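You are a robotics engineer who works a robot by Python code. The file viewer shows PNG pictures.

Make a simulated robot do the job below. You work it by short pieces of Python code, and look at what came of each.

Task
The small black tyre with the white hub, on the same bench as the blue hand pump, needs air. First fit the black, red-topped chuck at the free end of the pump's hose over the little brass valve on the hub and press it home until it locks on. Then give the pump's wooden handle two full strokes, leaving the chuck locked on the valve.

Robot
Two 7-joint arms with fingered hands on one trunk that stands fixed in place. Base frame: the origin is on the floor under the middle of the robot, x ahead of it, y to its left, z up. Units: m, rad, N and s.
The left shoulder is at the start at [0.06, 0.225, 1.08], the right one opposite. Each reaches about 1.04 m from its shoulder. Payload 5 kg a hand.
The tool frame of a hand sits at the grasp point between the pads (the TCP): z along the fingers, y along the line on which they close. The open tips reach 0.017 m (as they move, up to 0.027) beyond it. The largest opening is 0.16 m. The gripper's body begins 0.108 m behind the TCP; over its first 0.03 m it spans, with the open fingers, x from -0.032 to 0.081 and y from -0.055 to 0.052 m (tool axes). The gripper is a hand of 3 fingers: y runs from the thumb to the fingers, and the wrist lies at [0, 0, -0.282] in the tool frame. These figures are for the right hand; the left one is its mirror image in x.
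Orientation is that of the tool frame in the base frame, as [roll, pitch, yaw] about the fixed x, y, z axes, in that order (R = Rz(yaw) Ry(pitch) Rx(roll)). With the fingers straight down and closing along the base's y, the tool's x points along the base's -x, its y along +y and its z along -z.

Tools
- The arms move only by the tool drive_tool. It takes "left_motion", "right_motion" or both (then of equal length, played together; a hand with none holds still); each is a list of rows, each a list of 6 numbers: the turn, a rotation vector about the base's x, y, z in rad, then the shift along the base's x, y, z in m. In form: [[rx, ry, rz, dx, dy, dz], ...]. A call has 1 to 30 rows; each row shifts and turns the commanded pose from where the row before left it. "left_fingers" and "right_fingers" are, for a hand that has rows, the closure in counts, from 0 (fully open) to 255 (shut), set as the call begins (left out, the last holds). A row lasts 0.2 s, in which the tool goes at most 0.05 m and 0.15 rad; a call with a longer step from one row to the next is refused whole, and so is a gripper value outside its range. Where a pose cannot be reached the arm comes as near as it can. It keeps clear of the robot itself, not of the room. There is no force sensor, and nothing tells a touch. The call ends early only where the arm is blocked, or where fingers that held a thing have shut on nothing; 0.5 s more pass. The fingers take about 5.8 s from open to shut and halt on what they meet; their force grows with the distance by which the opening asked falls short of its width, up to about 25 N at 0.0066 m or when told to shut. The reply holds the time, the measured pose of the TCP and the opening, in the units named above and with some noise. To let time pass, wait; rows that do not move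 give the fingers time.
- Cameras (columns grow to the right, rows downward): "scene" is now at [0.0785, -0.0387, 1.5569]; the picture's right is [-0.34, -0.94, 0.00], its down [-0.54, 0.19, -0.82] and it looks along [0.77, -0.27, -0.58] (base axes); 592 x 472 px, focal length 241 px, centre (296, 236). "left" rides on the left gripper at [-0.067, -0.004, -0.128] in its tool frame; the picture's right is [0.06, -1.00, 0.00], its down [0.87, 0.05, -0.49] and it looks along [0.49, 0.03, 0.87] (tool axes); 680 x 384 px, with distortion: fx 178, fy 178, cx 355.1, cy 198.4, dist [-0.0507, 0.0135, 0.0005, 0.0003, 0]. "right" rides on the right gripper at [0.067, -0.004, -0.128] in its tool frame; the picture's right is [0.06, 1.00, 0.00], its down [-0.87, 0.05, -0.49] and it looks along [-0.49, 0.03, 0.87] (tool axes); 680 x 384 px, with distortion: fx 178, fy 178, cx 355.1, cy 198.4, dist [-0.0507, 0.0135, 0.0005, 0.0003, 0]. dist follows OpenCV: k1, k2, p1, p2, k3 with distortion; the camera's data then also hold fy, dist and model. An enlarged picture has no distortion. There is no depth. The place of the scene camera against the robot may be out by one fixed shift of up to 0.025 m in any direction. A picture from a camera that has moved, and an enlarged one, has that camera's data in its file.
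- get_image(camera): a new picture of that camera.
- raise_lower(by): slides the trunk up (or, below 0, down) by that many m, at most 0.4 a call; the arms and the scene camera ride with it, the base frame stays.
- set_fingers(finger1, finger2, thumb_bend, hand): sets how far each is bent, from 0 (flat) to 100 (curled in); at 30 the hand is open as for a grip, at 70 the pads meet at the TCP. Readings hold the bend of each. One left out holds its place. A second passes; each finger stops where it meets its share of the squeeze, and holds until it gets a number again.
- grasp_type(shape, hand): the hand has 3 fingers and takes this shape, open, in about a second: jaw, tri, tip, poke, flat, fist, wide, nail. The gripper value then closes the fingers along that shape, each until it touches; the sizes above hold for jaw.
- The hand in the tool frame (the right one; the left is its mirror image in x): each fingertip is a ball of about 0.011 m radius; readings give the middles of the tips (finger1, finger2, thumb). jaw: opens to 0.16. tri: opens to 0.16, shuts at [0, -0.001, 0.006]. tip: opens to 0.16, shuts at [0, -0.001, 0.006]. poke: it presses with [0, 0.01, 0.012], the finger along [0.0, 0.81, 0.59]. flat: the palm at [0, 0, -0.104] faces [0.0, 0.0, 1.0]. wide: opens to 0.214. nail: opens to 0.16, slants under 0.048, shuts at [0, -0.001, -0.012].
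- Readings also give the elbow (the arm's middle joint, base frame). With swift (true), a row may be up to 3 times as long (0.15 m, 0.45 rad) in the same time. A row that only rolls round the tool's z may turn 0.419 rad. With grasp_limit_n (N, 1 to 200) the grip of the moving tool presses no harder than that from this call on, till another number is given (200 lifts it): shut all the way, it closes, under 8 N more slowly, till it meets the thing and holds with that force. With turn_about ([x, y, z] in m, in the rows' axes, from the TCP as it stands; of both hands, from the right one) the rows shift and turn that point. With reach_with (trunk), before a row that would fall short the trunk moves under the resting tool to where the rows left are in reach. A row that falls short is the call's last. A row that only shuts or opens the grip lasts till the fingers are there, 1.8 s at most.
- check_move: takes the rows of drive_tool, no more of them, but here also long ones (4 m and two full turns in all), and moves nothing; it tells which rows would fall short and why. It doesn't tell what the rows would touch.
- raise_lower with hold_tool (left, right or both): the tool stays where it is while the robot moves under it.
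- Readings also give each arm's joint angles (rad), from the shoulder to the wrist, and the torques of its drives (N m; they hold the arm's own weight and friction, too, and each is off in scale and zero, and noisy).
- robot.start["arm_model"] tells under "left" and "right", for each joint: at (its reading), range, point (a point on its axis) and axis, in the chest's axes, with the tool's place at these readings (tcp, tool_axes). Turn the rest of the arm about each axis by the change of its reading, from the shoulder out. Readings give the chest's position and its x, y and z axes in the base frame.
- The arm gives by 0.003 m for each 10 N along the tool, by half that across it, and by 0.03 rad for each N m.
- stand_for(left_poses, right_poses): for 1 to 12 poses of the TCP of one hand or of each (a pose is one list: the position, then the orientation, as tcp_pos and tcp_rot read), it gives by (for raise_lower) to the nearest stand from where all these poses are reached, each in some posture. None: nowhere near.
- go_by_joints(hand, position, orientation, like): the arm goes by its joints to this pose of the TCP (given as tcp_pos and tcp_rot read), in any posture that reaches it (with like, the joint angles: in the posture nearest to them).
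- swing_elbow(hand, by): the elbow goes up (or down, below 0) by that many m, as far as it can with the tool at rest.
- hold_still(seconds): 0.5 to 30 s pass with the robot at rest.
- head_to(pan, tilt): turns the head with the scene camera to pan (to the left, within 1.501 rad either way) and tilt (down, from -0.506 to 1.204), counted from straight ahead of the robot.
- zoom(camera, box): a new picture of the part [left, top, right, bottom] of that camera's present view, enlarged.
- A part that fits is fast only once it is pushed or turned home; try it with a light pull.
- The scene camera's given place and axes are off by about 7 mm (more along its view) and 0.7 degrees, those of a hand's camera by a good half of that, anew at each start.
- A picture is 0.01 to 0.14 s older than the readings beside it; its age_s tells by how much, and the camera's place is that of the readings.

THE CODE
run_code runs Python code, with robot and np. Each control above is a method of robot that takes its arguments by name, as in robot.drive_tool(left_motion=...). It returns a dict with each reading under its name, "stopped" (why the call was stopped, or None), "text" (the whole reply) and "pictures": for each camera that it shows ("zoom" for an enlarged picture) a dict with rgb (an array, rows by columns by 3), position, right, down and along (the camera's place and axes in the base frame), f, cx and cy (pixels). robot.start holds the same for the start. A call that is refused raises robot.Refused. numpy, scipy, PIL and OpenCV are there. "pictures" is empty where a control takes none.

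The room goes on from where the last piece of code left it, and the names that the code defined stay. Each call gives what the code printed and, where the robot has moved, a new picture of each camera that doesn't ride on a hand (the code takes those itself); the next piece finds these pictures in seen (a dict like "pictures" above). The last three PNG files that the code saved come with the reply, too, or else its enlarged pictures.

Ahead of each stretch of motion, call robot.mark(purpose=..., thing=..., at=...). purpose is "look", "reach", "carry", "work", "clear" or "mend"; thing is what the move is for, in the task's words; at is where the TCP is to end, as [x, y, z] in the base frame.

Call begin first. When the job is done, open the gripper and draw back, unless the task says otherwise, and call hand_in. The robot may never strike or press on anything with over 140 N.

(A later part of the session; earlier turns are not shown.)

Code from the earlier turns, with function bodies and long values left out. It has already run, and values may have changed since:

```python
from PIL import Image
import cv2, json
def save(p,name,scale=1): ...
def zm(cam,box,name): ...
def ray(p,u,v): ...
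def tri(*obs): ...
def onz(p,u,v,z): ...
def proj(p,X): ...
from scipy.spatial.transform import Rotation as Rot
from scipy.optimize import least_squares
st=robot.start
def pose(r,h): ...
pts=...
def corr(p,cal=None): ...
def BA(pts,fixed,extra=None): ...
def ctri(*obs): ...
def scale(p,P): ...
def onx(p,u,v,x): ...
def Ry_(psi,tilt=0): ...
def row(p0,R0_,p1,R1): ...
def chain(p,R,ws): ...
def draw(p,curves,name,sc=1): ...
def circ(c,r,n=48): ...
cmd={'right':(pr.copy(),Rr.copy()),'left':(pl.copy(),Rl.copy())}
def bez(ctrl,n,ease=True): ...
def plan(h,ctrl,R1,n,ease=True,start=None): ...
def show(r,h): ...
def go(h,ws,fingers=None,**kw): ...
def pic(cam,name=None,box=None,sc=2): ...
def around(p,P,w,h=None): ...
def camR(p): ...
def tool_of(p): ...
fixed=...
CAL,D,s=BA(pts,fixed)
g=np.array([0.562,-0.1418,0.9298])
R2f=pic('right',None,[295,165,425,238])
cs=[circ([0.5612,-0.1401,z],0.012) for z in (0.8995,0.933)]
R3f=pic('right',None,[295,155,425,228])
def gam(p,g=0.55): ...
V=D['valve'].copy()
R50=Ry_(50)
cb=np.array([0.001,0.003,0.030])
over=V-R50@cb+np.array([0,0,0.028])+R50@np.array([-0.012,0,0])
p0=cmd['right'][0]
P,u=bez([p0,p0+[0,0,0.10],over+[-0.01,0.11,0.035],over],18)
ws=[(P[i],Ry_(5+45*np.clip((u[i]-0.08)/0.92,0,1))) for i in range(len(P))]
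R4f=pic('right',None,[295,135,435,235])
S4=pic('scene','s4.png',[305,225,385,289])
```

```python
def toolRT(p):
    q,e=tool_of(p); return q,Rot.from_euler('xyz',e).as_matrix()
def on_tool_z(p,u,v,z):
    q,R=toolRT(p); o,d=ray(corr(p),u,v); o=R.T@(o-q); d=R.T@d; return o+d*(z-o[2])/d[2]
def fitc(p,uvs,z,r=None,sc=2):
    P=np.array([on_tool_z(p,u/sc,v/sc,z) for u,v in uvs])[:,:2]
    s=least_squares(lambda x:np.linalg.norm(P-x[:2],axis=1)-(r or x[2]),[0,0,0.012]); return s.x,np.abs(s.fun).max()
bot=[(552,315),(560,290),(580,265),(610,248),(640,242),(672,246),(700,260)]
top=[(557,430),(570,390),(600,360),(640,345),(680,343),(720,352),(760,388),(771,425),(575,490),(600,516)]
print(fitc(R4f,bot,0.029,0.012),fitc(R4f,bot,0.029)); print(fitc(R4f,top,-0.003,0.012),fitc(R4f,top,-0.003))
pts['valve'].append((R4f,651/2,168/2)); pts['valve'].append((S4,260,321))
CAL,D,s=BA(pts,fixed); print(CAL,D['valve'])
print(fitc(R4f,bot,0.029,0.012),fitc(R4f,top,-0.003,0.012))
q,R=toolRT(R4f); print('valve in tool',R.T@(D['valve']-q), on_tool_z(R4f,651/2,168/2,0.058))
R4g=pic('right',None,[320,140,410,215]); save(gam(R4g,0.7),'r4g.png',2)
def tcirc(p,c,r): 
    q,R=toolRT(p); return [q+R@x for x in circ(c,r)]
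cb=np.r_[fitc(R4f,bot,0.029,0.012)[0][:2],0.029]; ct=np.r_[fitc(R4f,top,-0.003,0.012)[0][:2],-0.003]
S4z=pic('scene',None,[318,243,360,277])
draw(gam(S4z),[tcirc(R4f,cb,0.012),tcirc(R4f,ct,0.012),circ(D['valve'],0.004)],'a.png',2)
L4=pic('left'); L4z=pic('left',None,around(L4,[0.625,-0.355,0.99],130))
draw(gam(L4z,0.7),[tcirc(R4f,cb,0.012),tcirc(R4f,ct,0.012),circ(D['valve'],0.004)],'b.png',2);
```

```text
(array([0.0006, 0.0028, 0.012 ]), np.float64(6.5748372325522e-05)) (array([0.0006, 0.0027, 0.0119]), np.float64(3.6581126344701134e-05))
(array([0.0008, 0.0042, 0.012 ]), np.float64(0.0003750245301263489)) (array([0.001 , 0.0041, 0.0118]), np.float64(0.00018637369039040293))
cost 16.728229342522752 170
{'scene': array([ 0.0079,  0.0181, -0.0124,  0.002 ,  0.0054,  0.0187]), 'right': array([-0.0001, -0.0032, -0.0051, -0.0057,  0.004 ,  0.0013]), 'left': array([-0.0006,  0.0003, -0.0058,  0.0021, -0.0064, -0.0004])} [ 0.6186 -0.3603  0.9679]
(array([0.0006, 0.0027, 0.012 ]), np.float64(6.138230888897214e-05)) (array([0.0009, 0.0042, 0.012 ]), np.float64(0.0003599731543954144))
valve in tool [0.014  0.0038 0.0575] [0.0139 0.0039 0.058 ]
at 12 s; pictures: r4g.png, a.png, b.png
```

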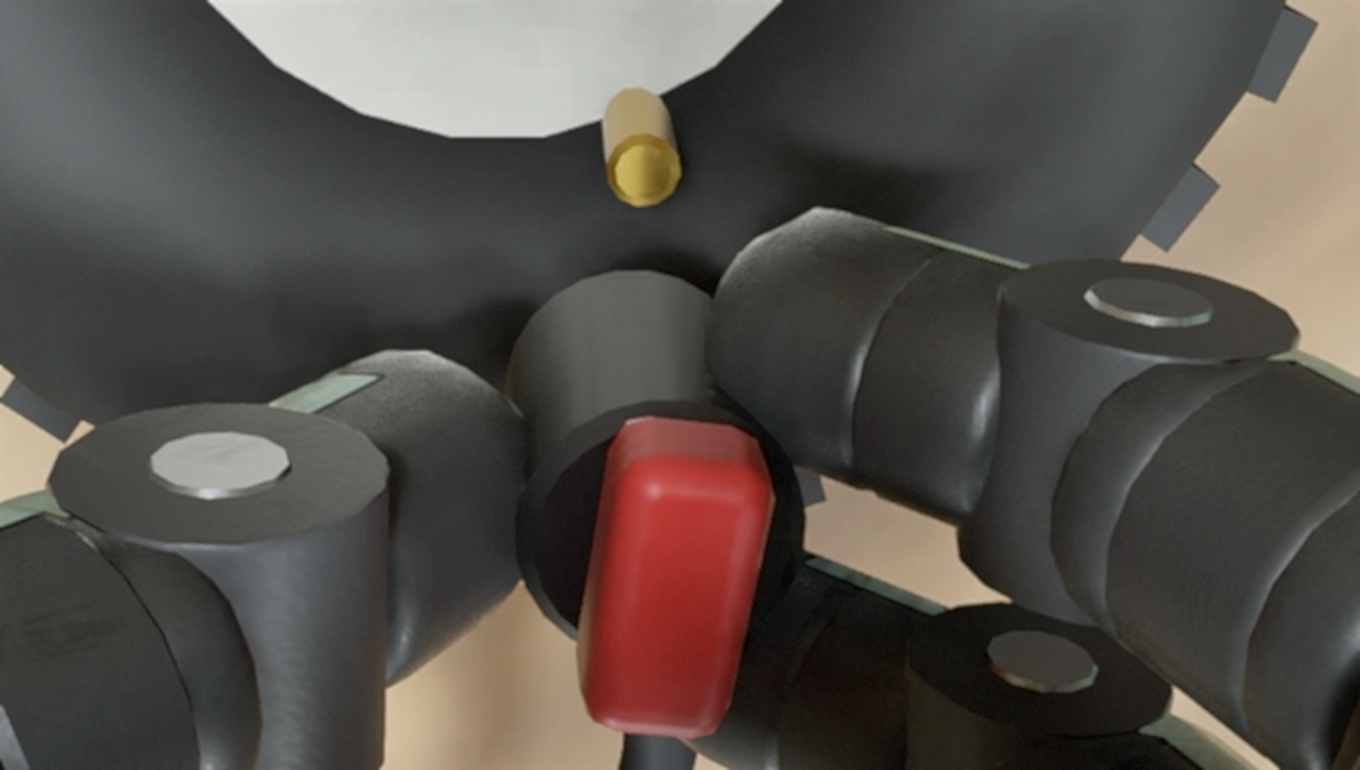

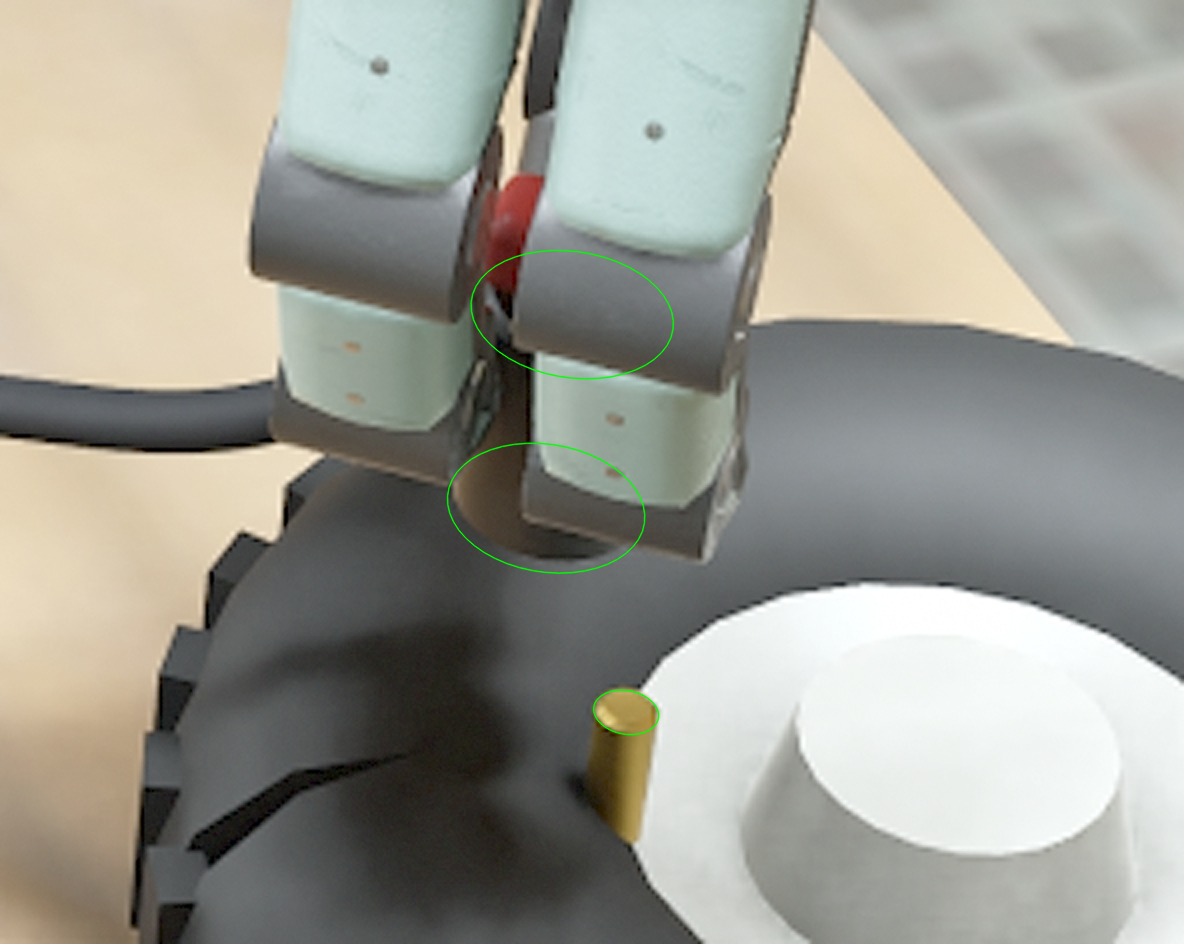

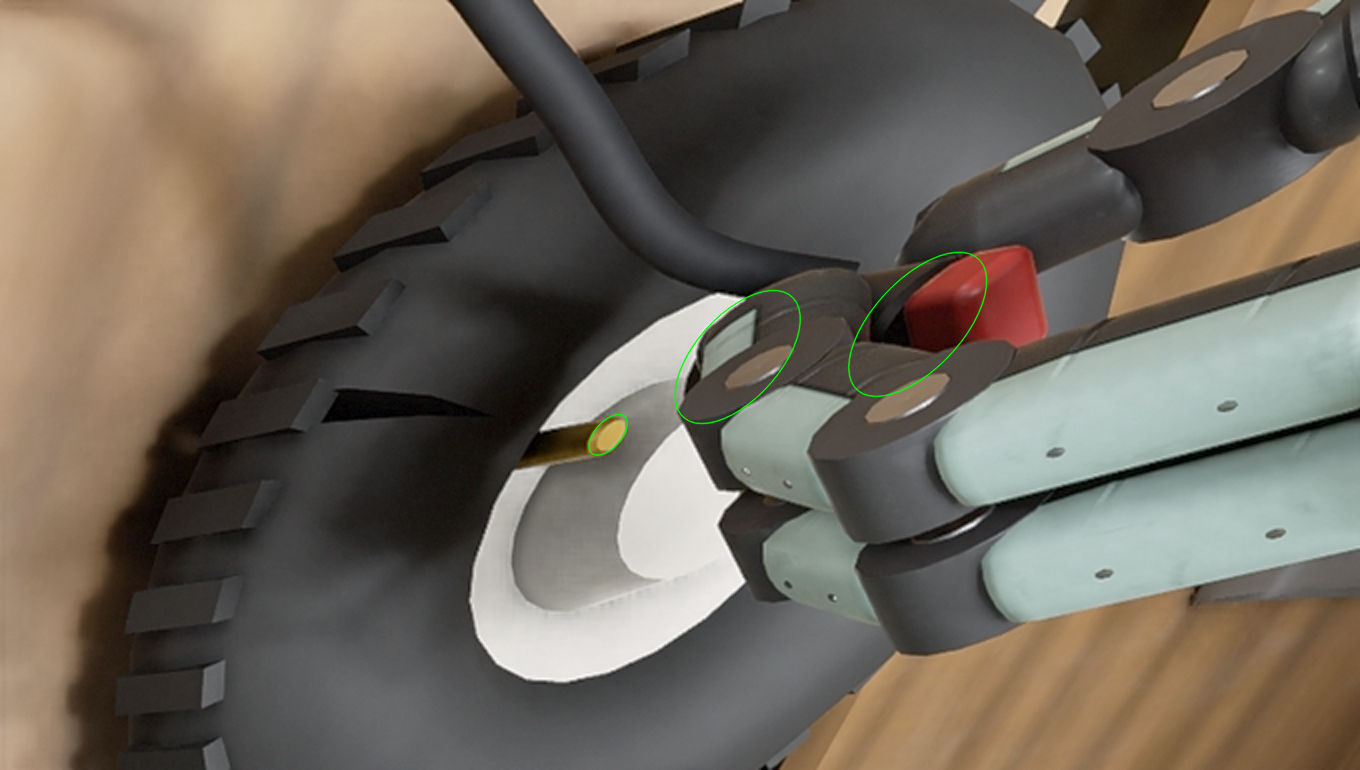

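```python
V=D['valve'].copy()
cb=np.array([0.0009,0.0027,0.0285]); ct=np.array([0.001,0.0041,-0.003])
Rins=R50@Rot.from_euler('x',-2.0,degrees=True).as_matrix()
ax=(cb-ct)/np.linalg.norm(cb-ct); print(R50@ax,Rins@ax)
tgt=V+[0,0,0.005]-Rins@cb; print(tgt)
robot.mark(purpose='carry',thing='black, red-topped chuck',at=tgt.tolist())
r=go('right',plan('right',[tgt+[0,0,0.018],tgt],Rins,6))
R5f=pic('right',None,[320,140,410,215]); q,R=toolRT(R5f); print(tool_of(R5f),'mouth-valve',q+R@cb-V)
draw(gam(R5f,0.7),[tcirc(R5f,cb,0.012),tcirc(R5f,ct,0.012),circ(V,0.004),circ(V-[0,0,0.024],0.004)],'r5.png',2)
S5z=pic('scene',None,[318,243,360,277])
draw(gam(S5z),[tcirc(R5f,cb,0.012),circ(V,0.004)],'a.png',2);
```

```text
[ 0.0361 -0.0261 -0.999 ] [ 0.0093 -0.0037 -0.9999]
[ 0.622  -0.362   1.0012]
t 13.5 stopped None
  _tcp_pos [0.6219, -0.362, 1.0014]
  _tcp_rot [3.112, 0.0, -2.27]
  _opening 0.0129
  _bend [66.0, 68.0, 67.0]
  _fingertips [[0.0144, 0.0177, 0.0055], [-0.0145, 0.015, 0.0063], [0.0009, -0.016, 0.0042]]
  _joint angles [0.333, 0.525, 0.335, 1.436, -0.96, 1.497, -2.737]
  _joint torques [-7.56, -23.98, 6.67, -9.13, 0.02, -0.19, 0.03]
  chest [0.0003, -0.0012, 1.0797] cmd [ 0.622  -0.362   1.0012]
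(array([ 0.6207, -0.361 ,  1.0009]), array([ 3.1126, -0.0002, -2.269 ])) mouth-valve [-0.0012  0.0009  0.0046]
at 13 s; pictures: scene, r5.png, a.png
```

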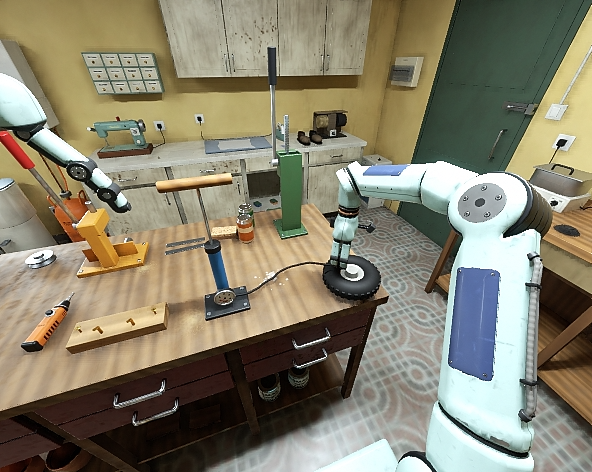

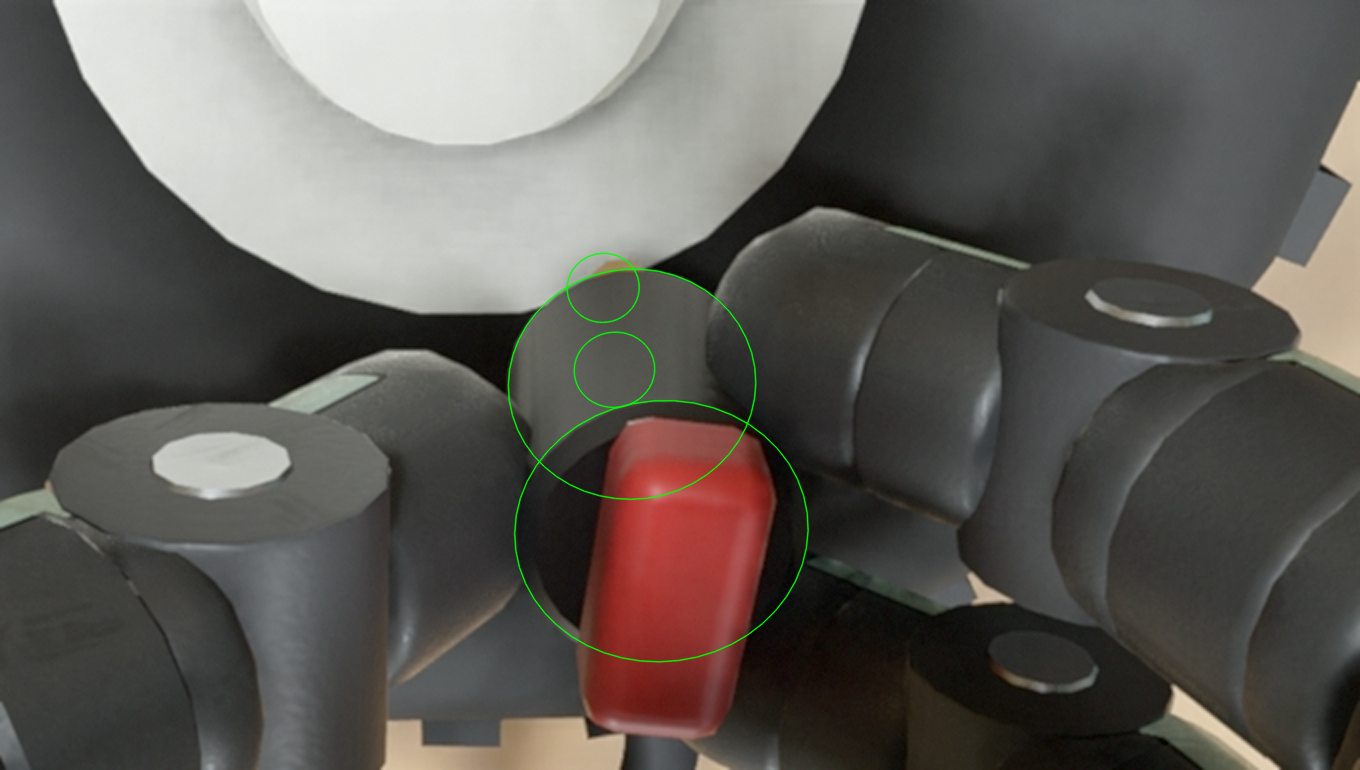

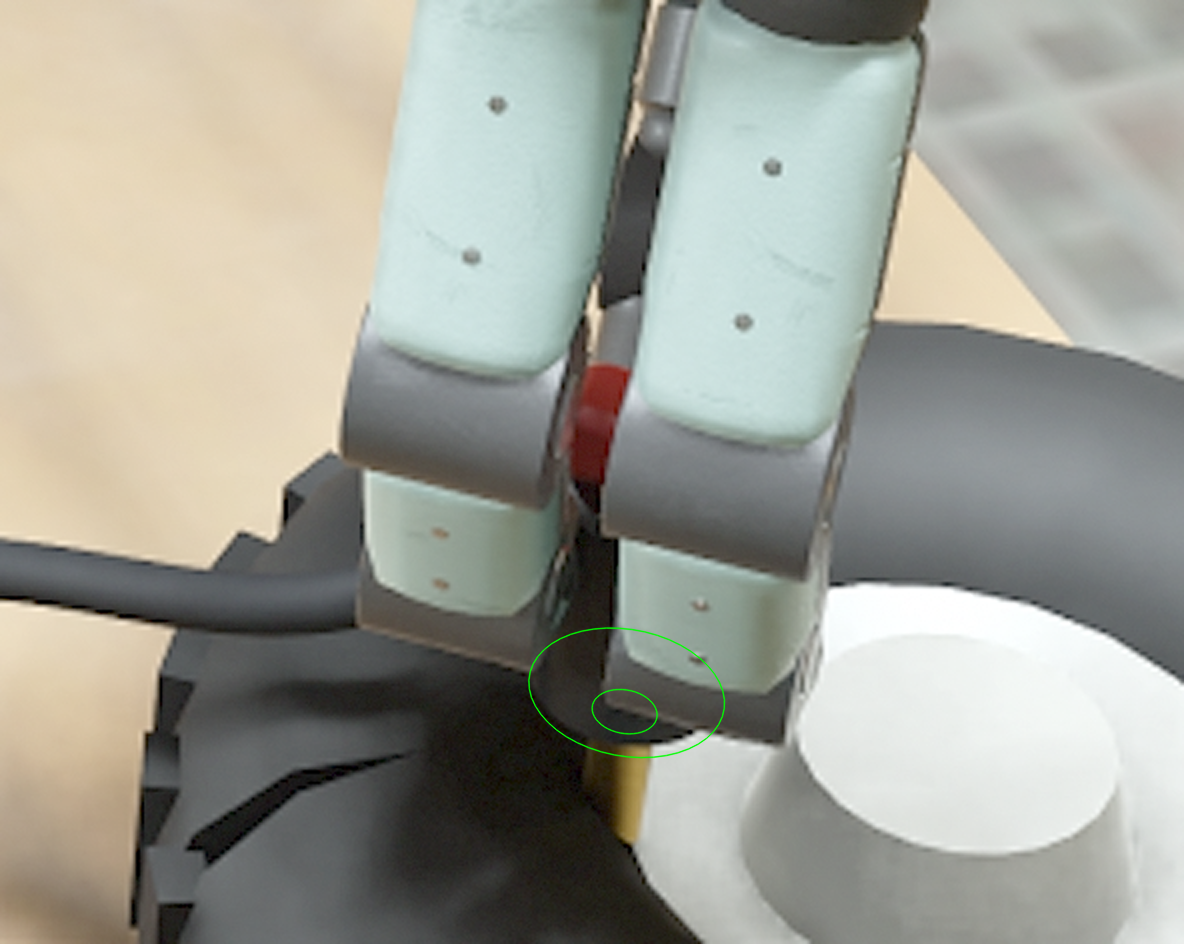

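```python
def fk(h,qs):
    m=st['arm_model'][h]; P=np.array(m['point']);A=np.array(m['axis']);t=np.array(m['tcp'])
    for i in range(7):
        Q=Rot.from_rotvec(A[i]/np.linalg.norm(A[i])*(qs[i]-m['at'][i])).as_matrix()
        P[i+1:]=(P[i+1:]-P[i])@Q.T+P[i];A[i+1:]=A[i+1:]@Q.T;t=Q@(t-P[i])+P[i]
    return t,np.array([np.cross(A[i],t-P[i]) for i in range(7)])
def force(h,r,r0):
    t,J=fk(h,r[h+'_joint angles']); dt=np.array(r[h+'_joint torques'])-r0[h+'_joint torques']
    return np.round(np.linalg.lstsq(J,dt,rcond=None)[0],1)
rfree=r
def look(n):
    f=pic('right',None,[320,140,410,215]); q,R=toolRT(f); print(tool_of(f),'mouth-valve',q+R@cb-V)
    draw(gam(f,0.7),[tcirc(f,cb,0.012),tcirc(f,ct,0.012)],f'r{n}.png',2)
    z=pic('scene',None,[318,243,360,277]); draw(gam(z),[],f's{n}.png',2); return f,z
t2=tgt+[0.0003,-0.0002,-0.017]
robot.mark(purpose='work',thing='chuck onto the brass valve',at=t2.tolist())
r=go('right',plan('right',[t2],None,6)); print(force('right',r,rfree))
R6,S6=look(6)
```

```text
t 14.7 stopped None
  _tcp_pos [0.6231, -0.3618, 0.9974]
  _tcp_rot [3.109, 0.001, -2.27]
  _opening 0.0135
  _bend [67.0, 68.0, 67.0]
  _fingertips [[0.0144, 0.0177, 0.0055], [-0.0145, 0.015, 0.0063], [0.0009, -0.016, 0.0042]]
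  _joint angles [0.337, 0.534, 0.333, 1.433, -0.956, 1.492, -2.737]
  _joint torques [-4.03, -9.73, 3.17, -1.09, 0.46, -0.57, 0.01]
  chest [-0.0016, -0.0002, 1.0808] cmd [ 0.6223 -0.3622  0.9842]
[  0.2   2.6 -25.4]
(array([ 0.6224, -0.3605,  0.9975]), array([ 3.1088, -0.0008, -2.2691])) mouth-valve [0.0004 0.0015 0.0012]
at 15 s; pictures: scene, r6.png, s6.png
```

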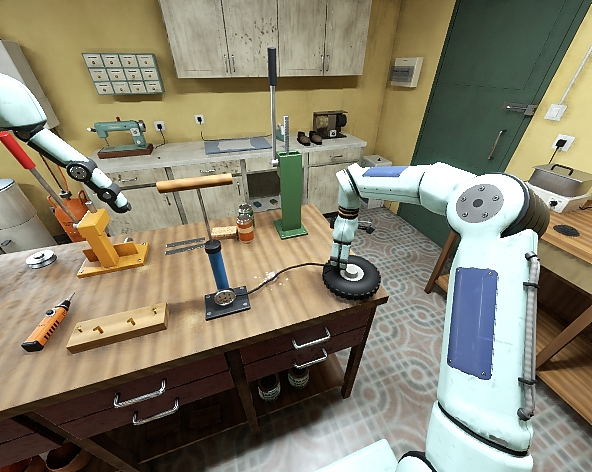

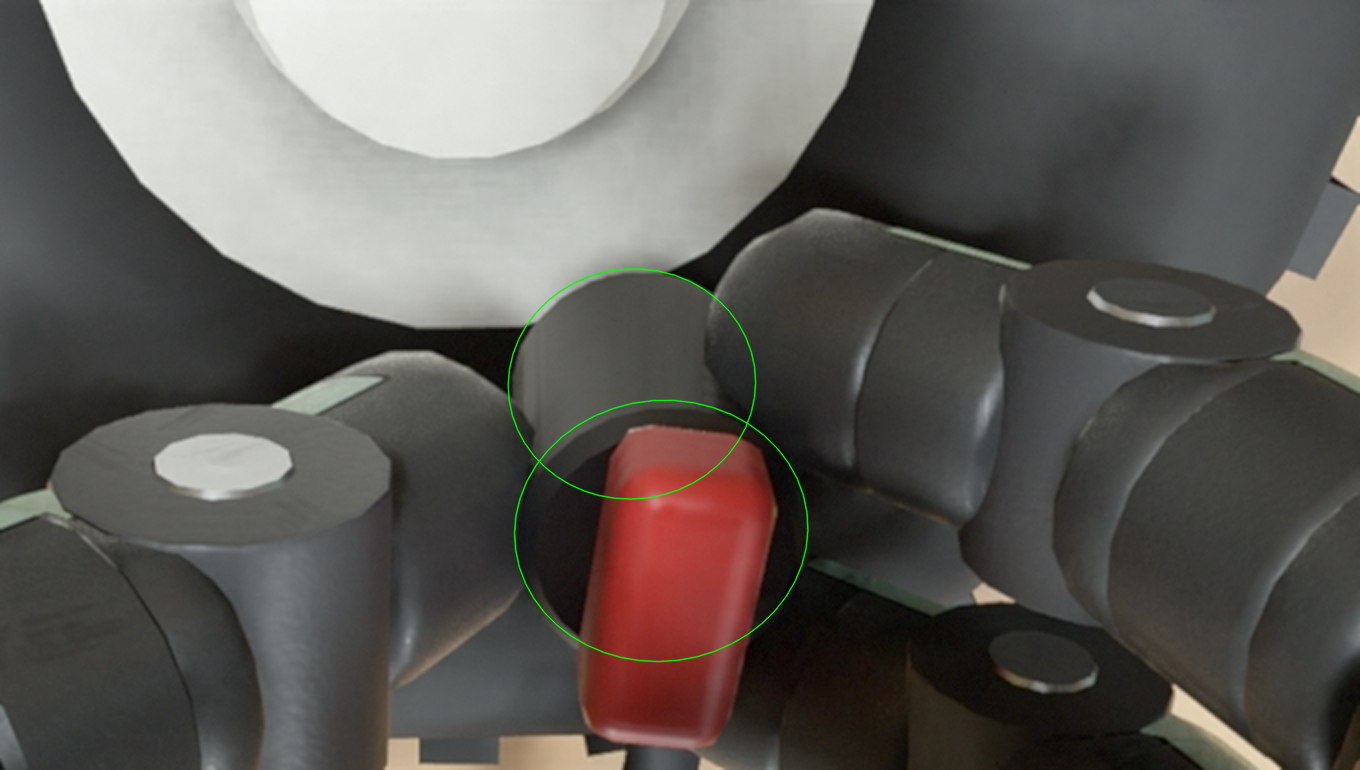

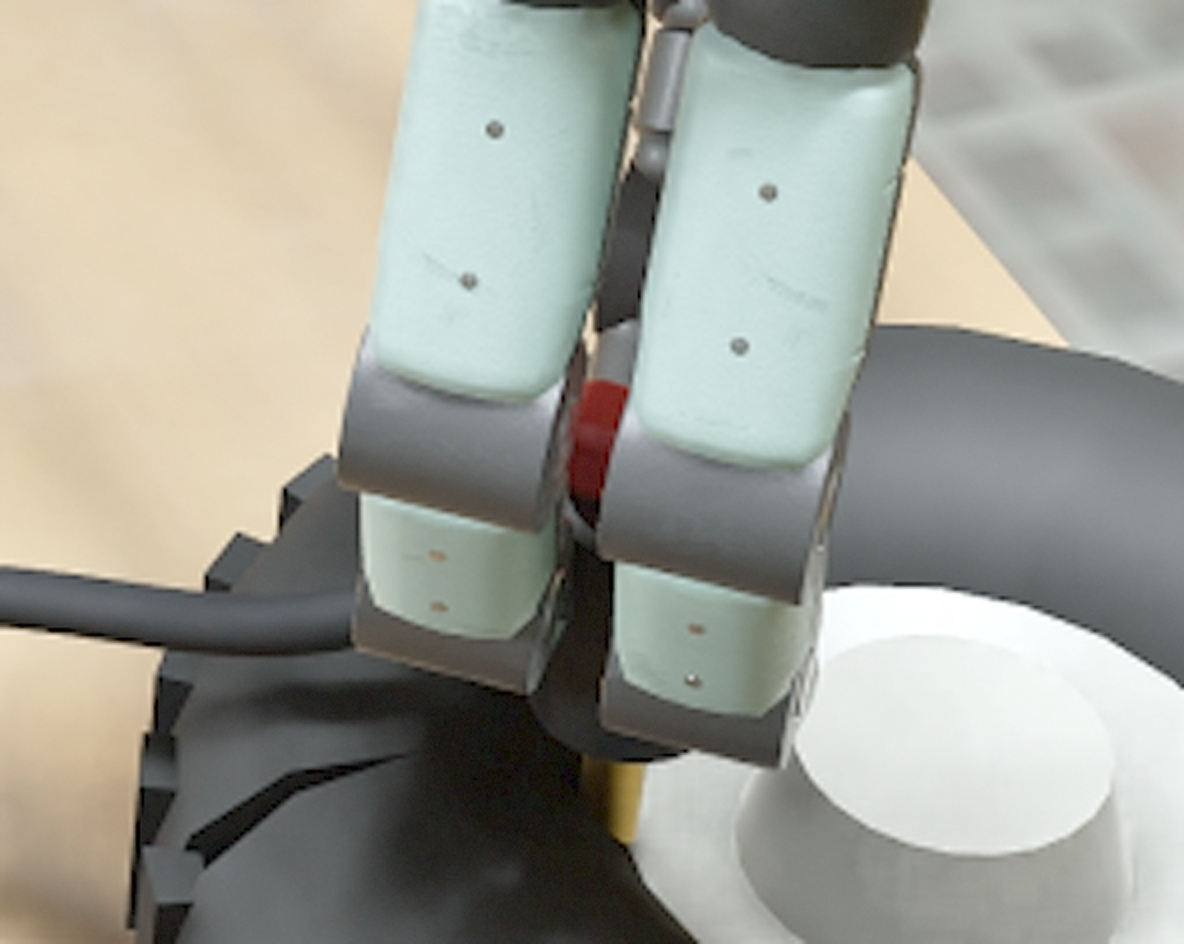

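```python
def avgpic(cam,box,n=6):
    ps=[pic(cam,None,box) for _ in range(n)]
    p=dict(ps[-1]); p['f32']=np.mean([x['rgb'].astype(float) for x in ps],axis=0); p['rgb']=p['f32'].astype(np.uint8)
    print([x['position'].tolist() for x in ps]); return p
S6a=avgpic('scene',[328,256,352,275])
def enh(p,lo,hi,g=0.6):
    a=p.get('f32',p['rgb'].astype(float)); q=dict(p); q['rgb']=(255*np.clip((a-lo)/(hi-lo),0,1)**g).astype(np.uint8); return q
save(enh(S6a,0,90),'a.png',2)
R6a=avgpic('right',[295,135,435,235],3); print(tool_of(R6a))
draw(gam(R6a,0.7),[circ(V,0.004)],'b.png',2)
L6=avgpic('left',around(L4,[0.62,-0.36,0.98],100),3)
draw(gam(L6,0.6),[circ(V,0.004),tcirc(R6a,cb,0.012),tcirc(R6a,ct,0.012)],'c.png',2);
```

```text
[[0.0764, -0.0379, 1.5573], [0.0764, -0.0379, 1.5573], [0.0764, -0.0379, 1.5573], [0.0764, -0.0379, 1.5573], [0.0764, -0.0379, 1.5573], [0.0764, -0.0379, 1.5573]]
[[0.5851, -0.4182, 1.127], [0.5851, -0.4182, 1.127], [0.5851, -0.4182, 1.127]]
(array([ 0.6224, -0.3605,  0.9975]), array([ 3.1088, -0.0008, -2.2691]))
[[0.5559, 0.2219, 1.5003], [0.5559, 0.2219, 1.5003], [0.5559, 0.2219, 1.5003]]
at 15 s; pictures: a.png, b.png, c.png
```

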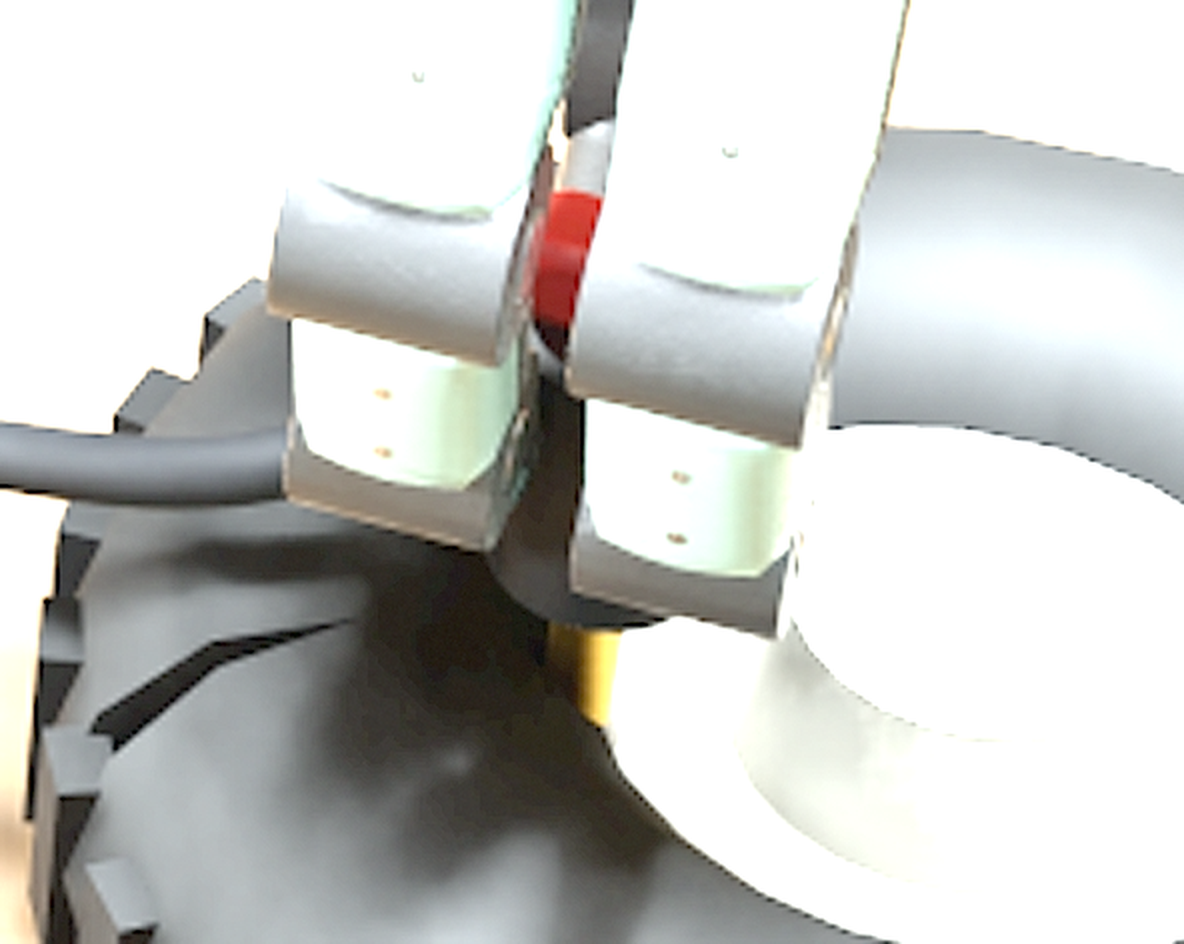

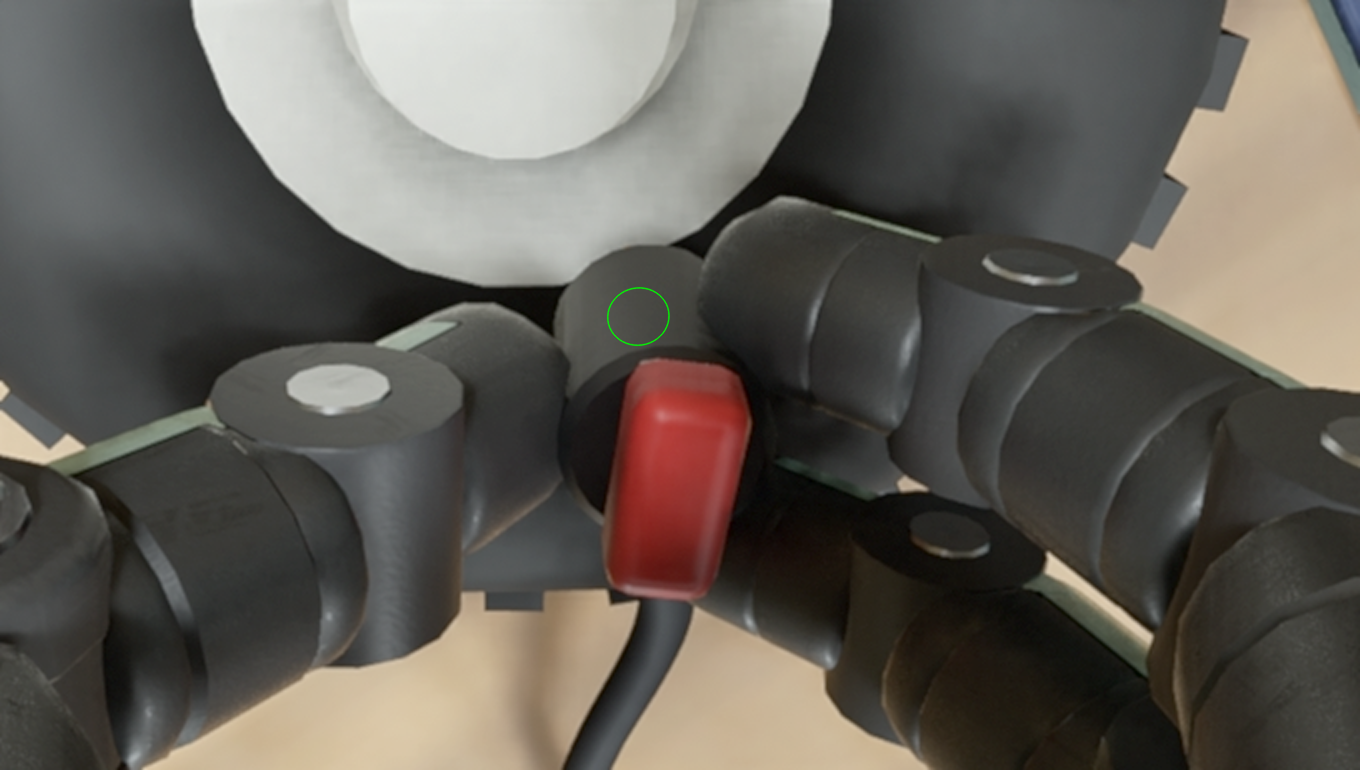

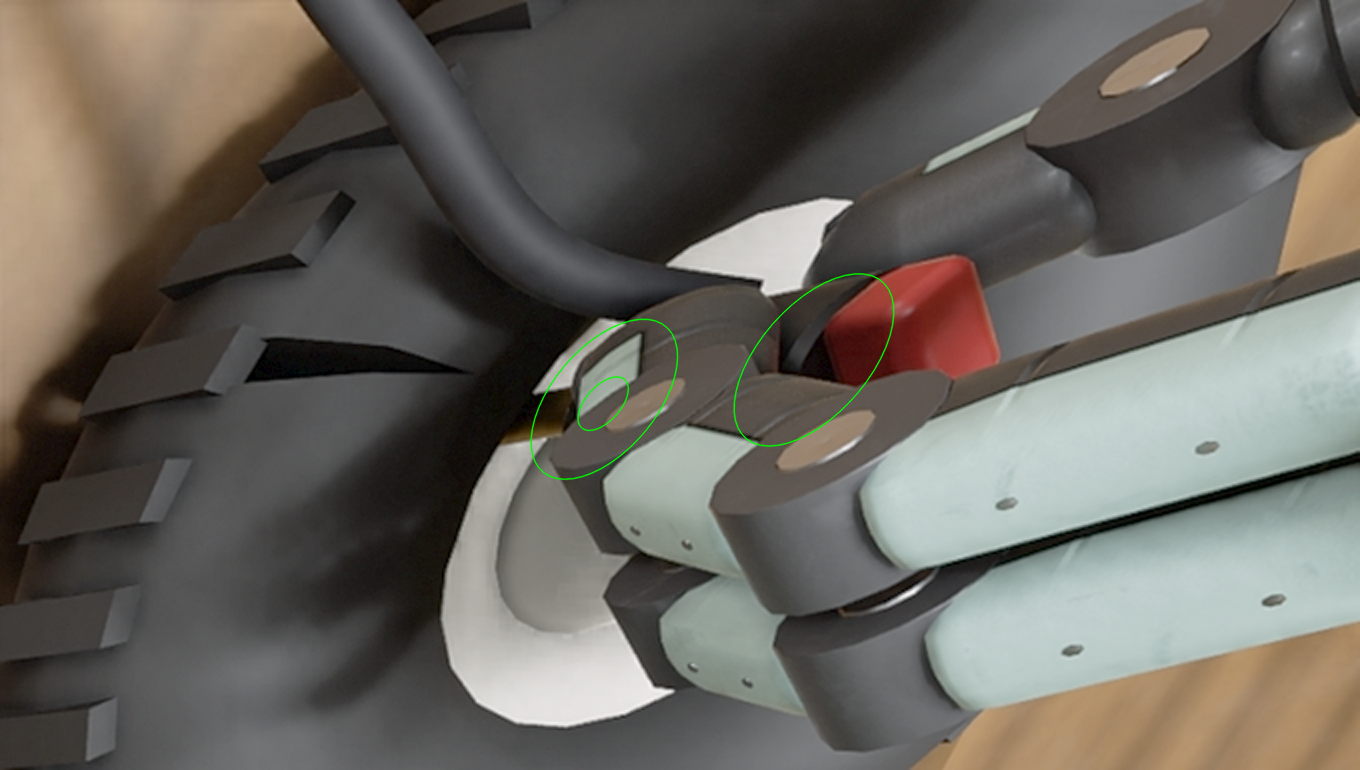

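```python
def crop(p,box,sc,name,lo=0,hi=160,g=0.6,curves=(),grid=10):
    q=enh(p,lo,hi,g); x0,y0,x1,y1=box
    im=cv2.resize(q['rgb'][y0:y1,x0:x1],None,fx=sc,fy=sc,interpolation=cv2.INTER_CUBIC)
    for c in curves:
        uv=(np.array([proj(corr(p),P) for P in c])-[x0,y0])*sc
        cv2.polylines(im,[np.round(uv*16).astype(np.int32)],False,(0,255,0),1,cv2.LINE_AA,4)
    Image.fromarray(im).save(name)
crop(L4z,(270,100,540,260),5,'a.png',20,200)
crop(L6,(240,100,510,260),5,'b.png',20,200)
crop(S4z,(200,200,380,430),5,'c.png',0,150)
```

```text
at 15 s; pictures: a.png, b.png, c.png
```

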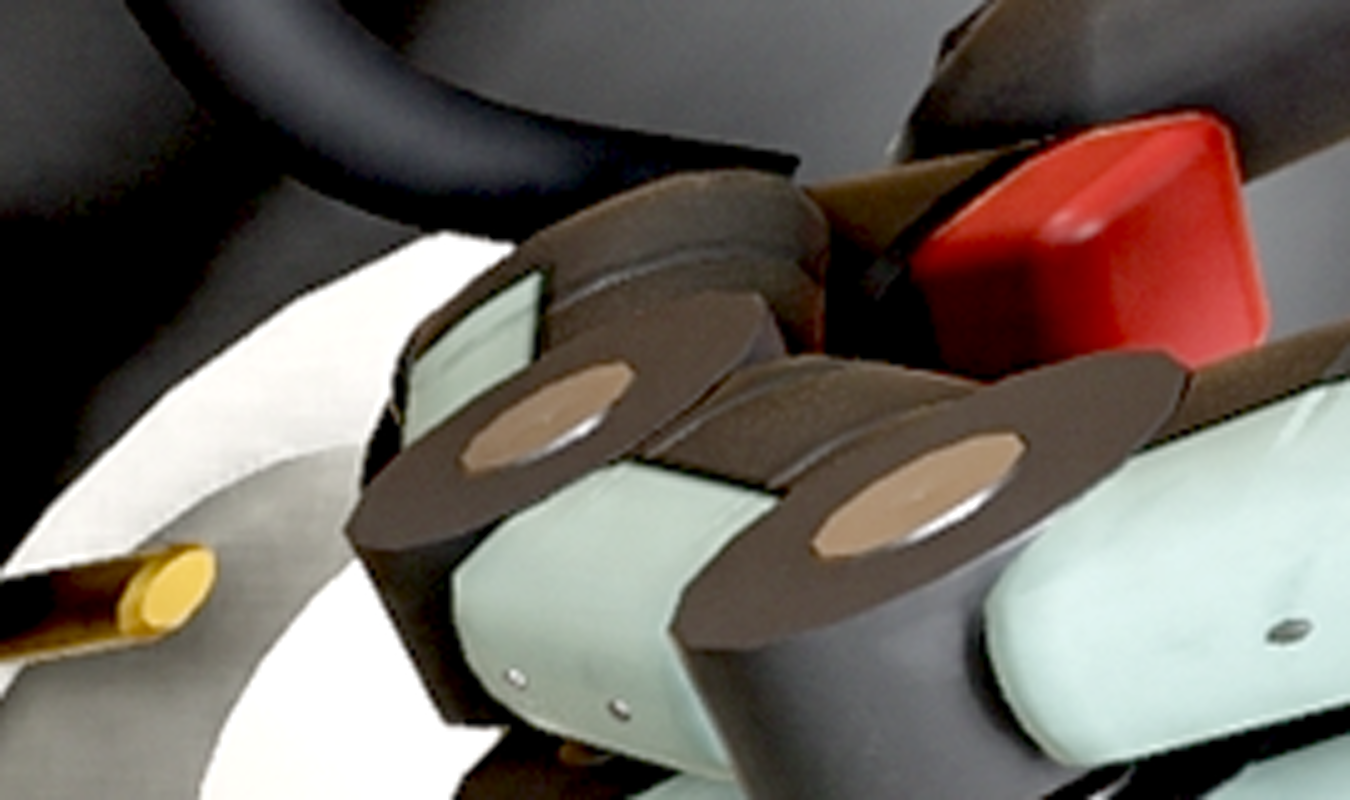

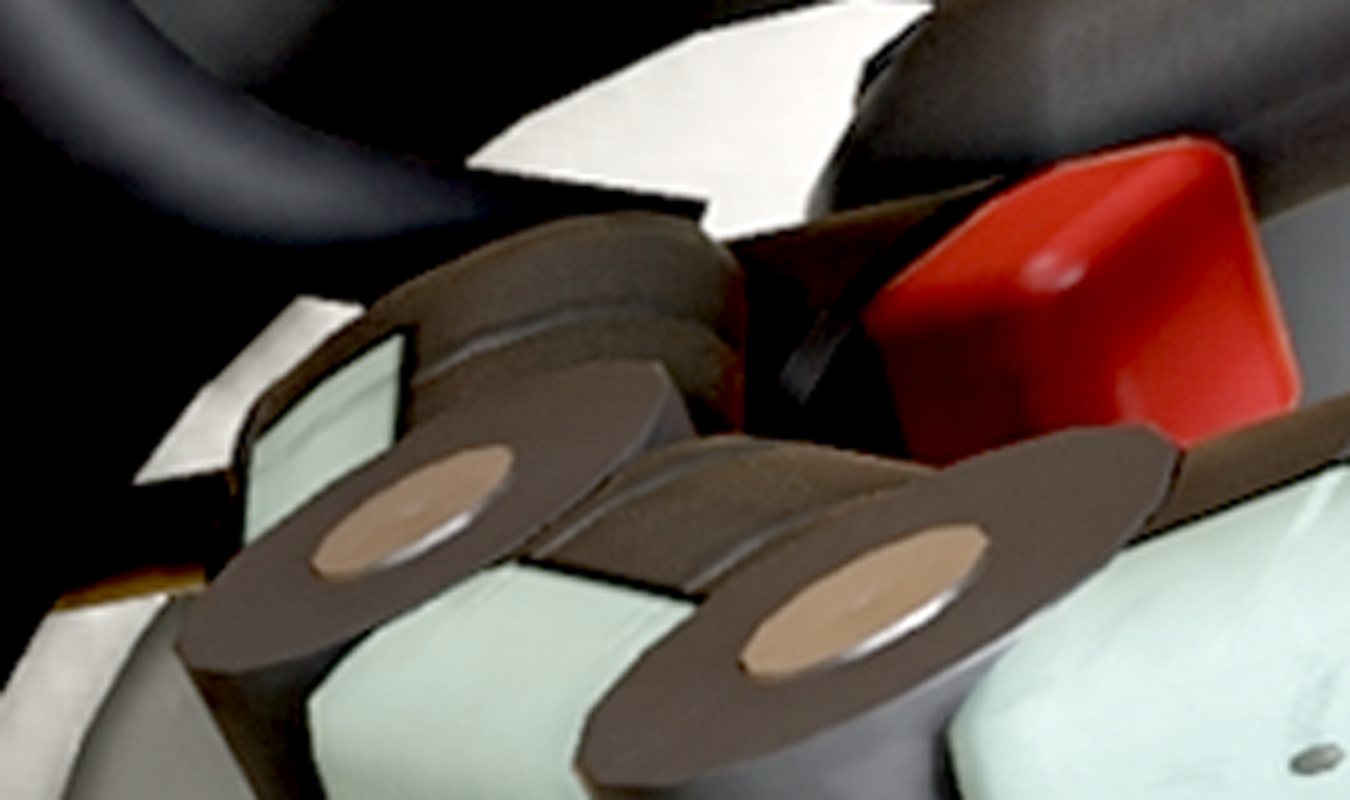

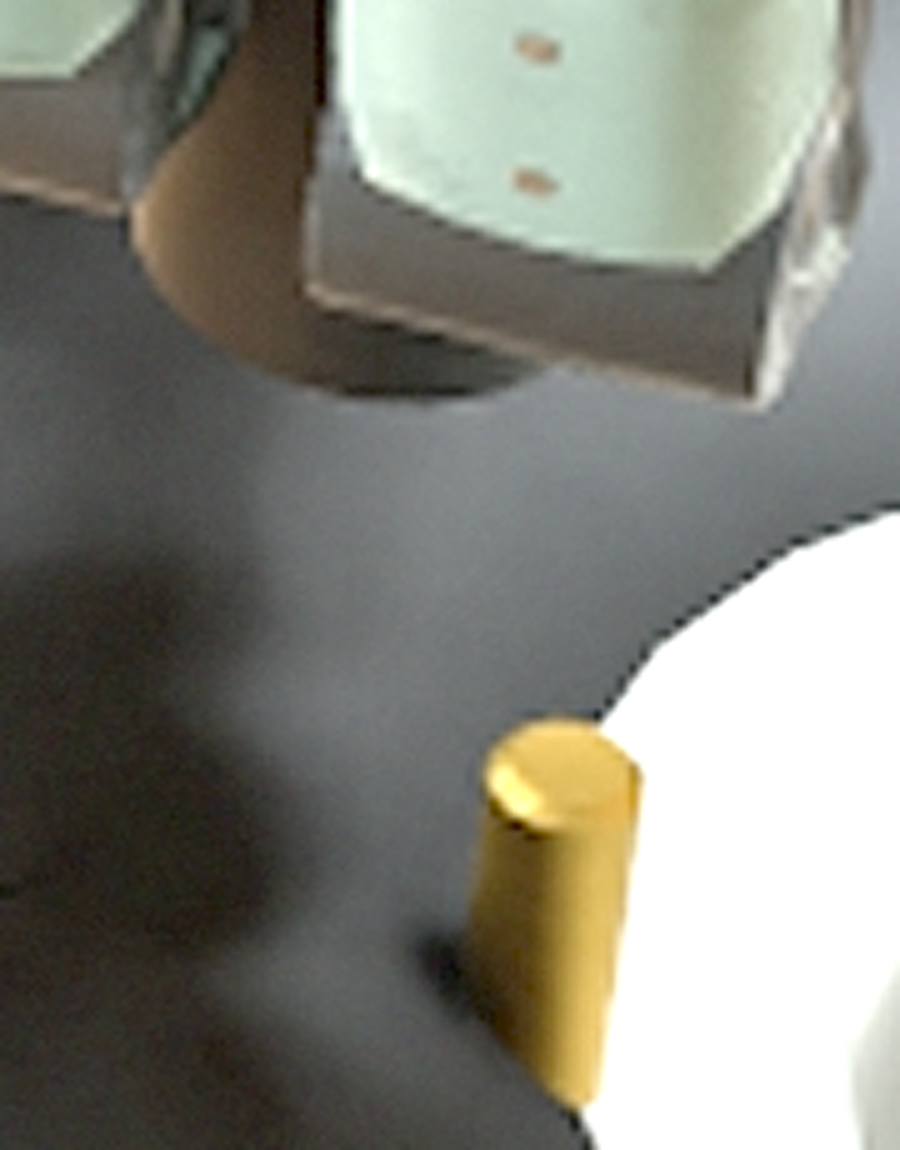

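```python
def anchor(p,obs):
    q=corr(p); ds=[]
    for P,u,v in obs:
        o,d=ray(q,u,v); ds.append(P-(o+d*((P-o)@d)))
    q['position']=q['position']+np.mean(ds,axis=0); print('anchor',np.array(ds)*1000); return q
def cv_(l,x0,y0,sc): return [(x0+u/sc,y0+v/sc) for u,v in l]
qL=anchor(L4z,[(V,305.6,217.8)]); qS=anchor(S4z,[(V,313,353)]); qR=anchor(R4g,[(V,322,86)])
def fitchuck(bots,tops,x0):
    def res(x):
        a=np.array([x[3],x[4],1]);a/=np.linalg.norm(a); out=[]
        for lst,c in((bots,x[:3]),(tops,x[:3]+a*x[6])):
            for q,uv in lst:
                for u,v in uv:
                    o,d=ray(q,u,v); P=o+d*((c-o)@a)/(d@a); out.append((np.linalg.norm(P-c)-x[5])/0.0002)
        return out+[(x[5]-0.012)/0.0003,(x[6]-0.032)/0.002]
    s=least_squares(res,np.r_[x0,0,0,0.012,0.032],x_scale=[1e-3]*3+[.03,.03,1e-3,1e-3]); sd=np.sqrt(np.diag(np.linalg.inv(s.jac.T@s.jac)))
    print('mouth-V mm',(s.x[:3]-V)*1000,'tilt',s.x[3:5],'r,h',s.x[5:],'rms',np.sqrt(np.mean(s.fun**2)),'sd',sd*1000); return s.x
bR=cv_([(508,385),(515,345),(535,315),(565,290),(600,274),(635,270),(670,275),(710,295)],0,0,2)
tR=cv_([(516,520),(525,470),(550,438),(590,412),(630,402),(680,402),(730,418),(780,455),(803,510),(798,555),(520,560),(540,605),(575,640)],0,0,2)
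bS=cv_([(131,225),(148,285),(200,340),(270,378),(350,400),(420,402),(500,392),(555,368)],200,200,5)
bL=cv_([(362,480),(372,440),(388,402)],270,100,5); tL=cv_([(862,275),(900,232),(950,193),(1005,155)],270,100,5)
q4,Rt4=toolRT(R4g); print('model',(q4+Rt4@cb-V)*1000)
x4=fitchuck([(qR,bR),(qS,bS),(qL,bL)],[(qR,tR),(qL,tL)],q4+Rt4@cb)
print('in tool',Rt4.T@(x4[:3]-q4))
x4b=fitchuck([(qR,bR),(qS,bS)],[(qR,tR)],q4+Rt4@cb)
print('crack',tri((qS,409/2,755/2),(qL,492/2,414/2)))
crop(S6a,(150,230,420,420),5,'a.png',0,200,0.5)
crop(S4z,(170,310,440,500),5,'b.png',0,200,0.5)
```

```text
anchor [[ 0.3778  0.5266 -0.53  ]]
anchor [[-0.4208  0.2109 -0.5135]]
anchor [[ 0.0661 -0.265  -0.0595]]
model [ 9.3709  9.2188 29.0499]
mouth-V mm [ 9.5474  8.8955 29.4205] tilt [-0.0403  0.0054] r,h [0.0118 0.0318] rms 0.969775163122418 sd [0.1162 0.082  0.1156 4.1952 3.1152 0.0509 0.1362]
in tool [0.001  0.0024 0.0281]
mouth-V mm [ 9.4361  8.8968 29.612 ] tilt [-0.0256  0.0252] r,h [0.012  0.0301] rms 0.932142773545559 sd [ 0.1396  0.0845  0.1736  8.2343 10.6099  0.0807  0.8015]
crack (array([ 0.6256, -0.3347,  0.9612]), [0.0002, 0.0002])
at 15 s; pictures: a.png, b.png
```

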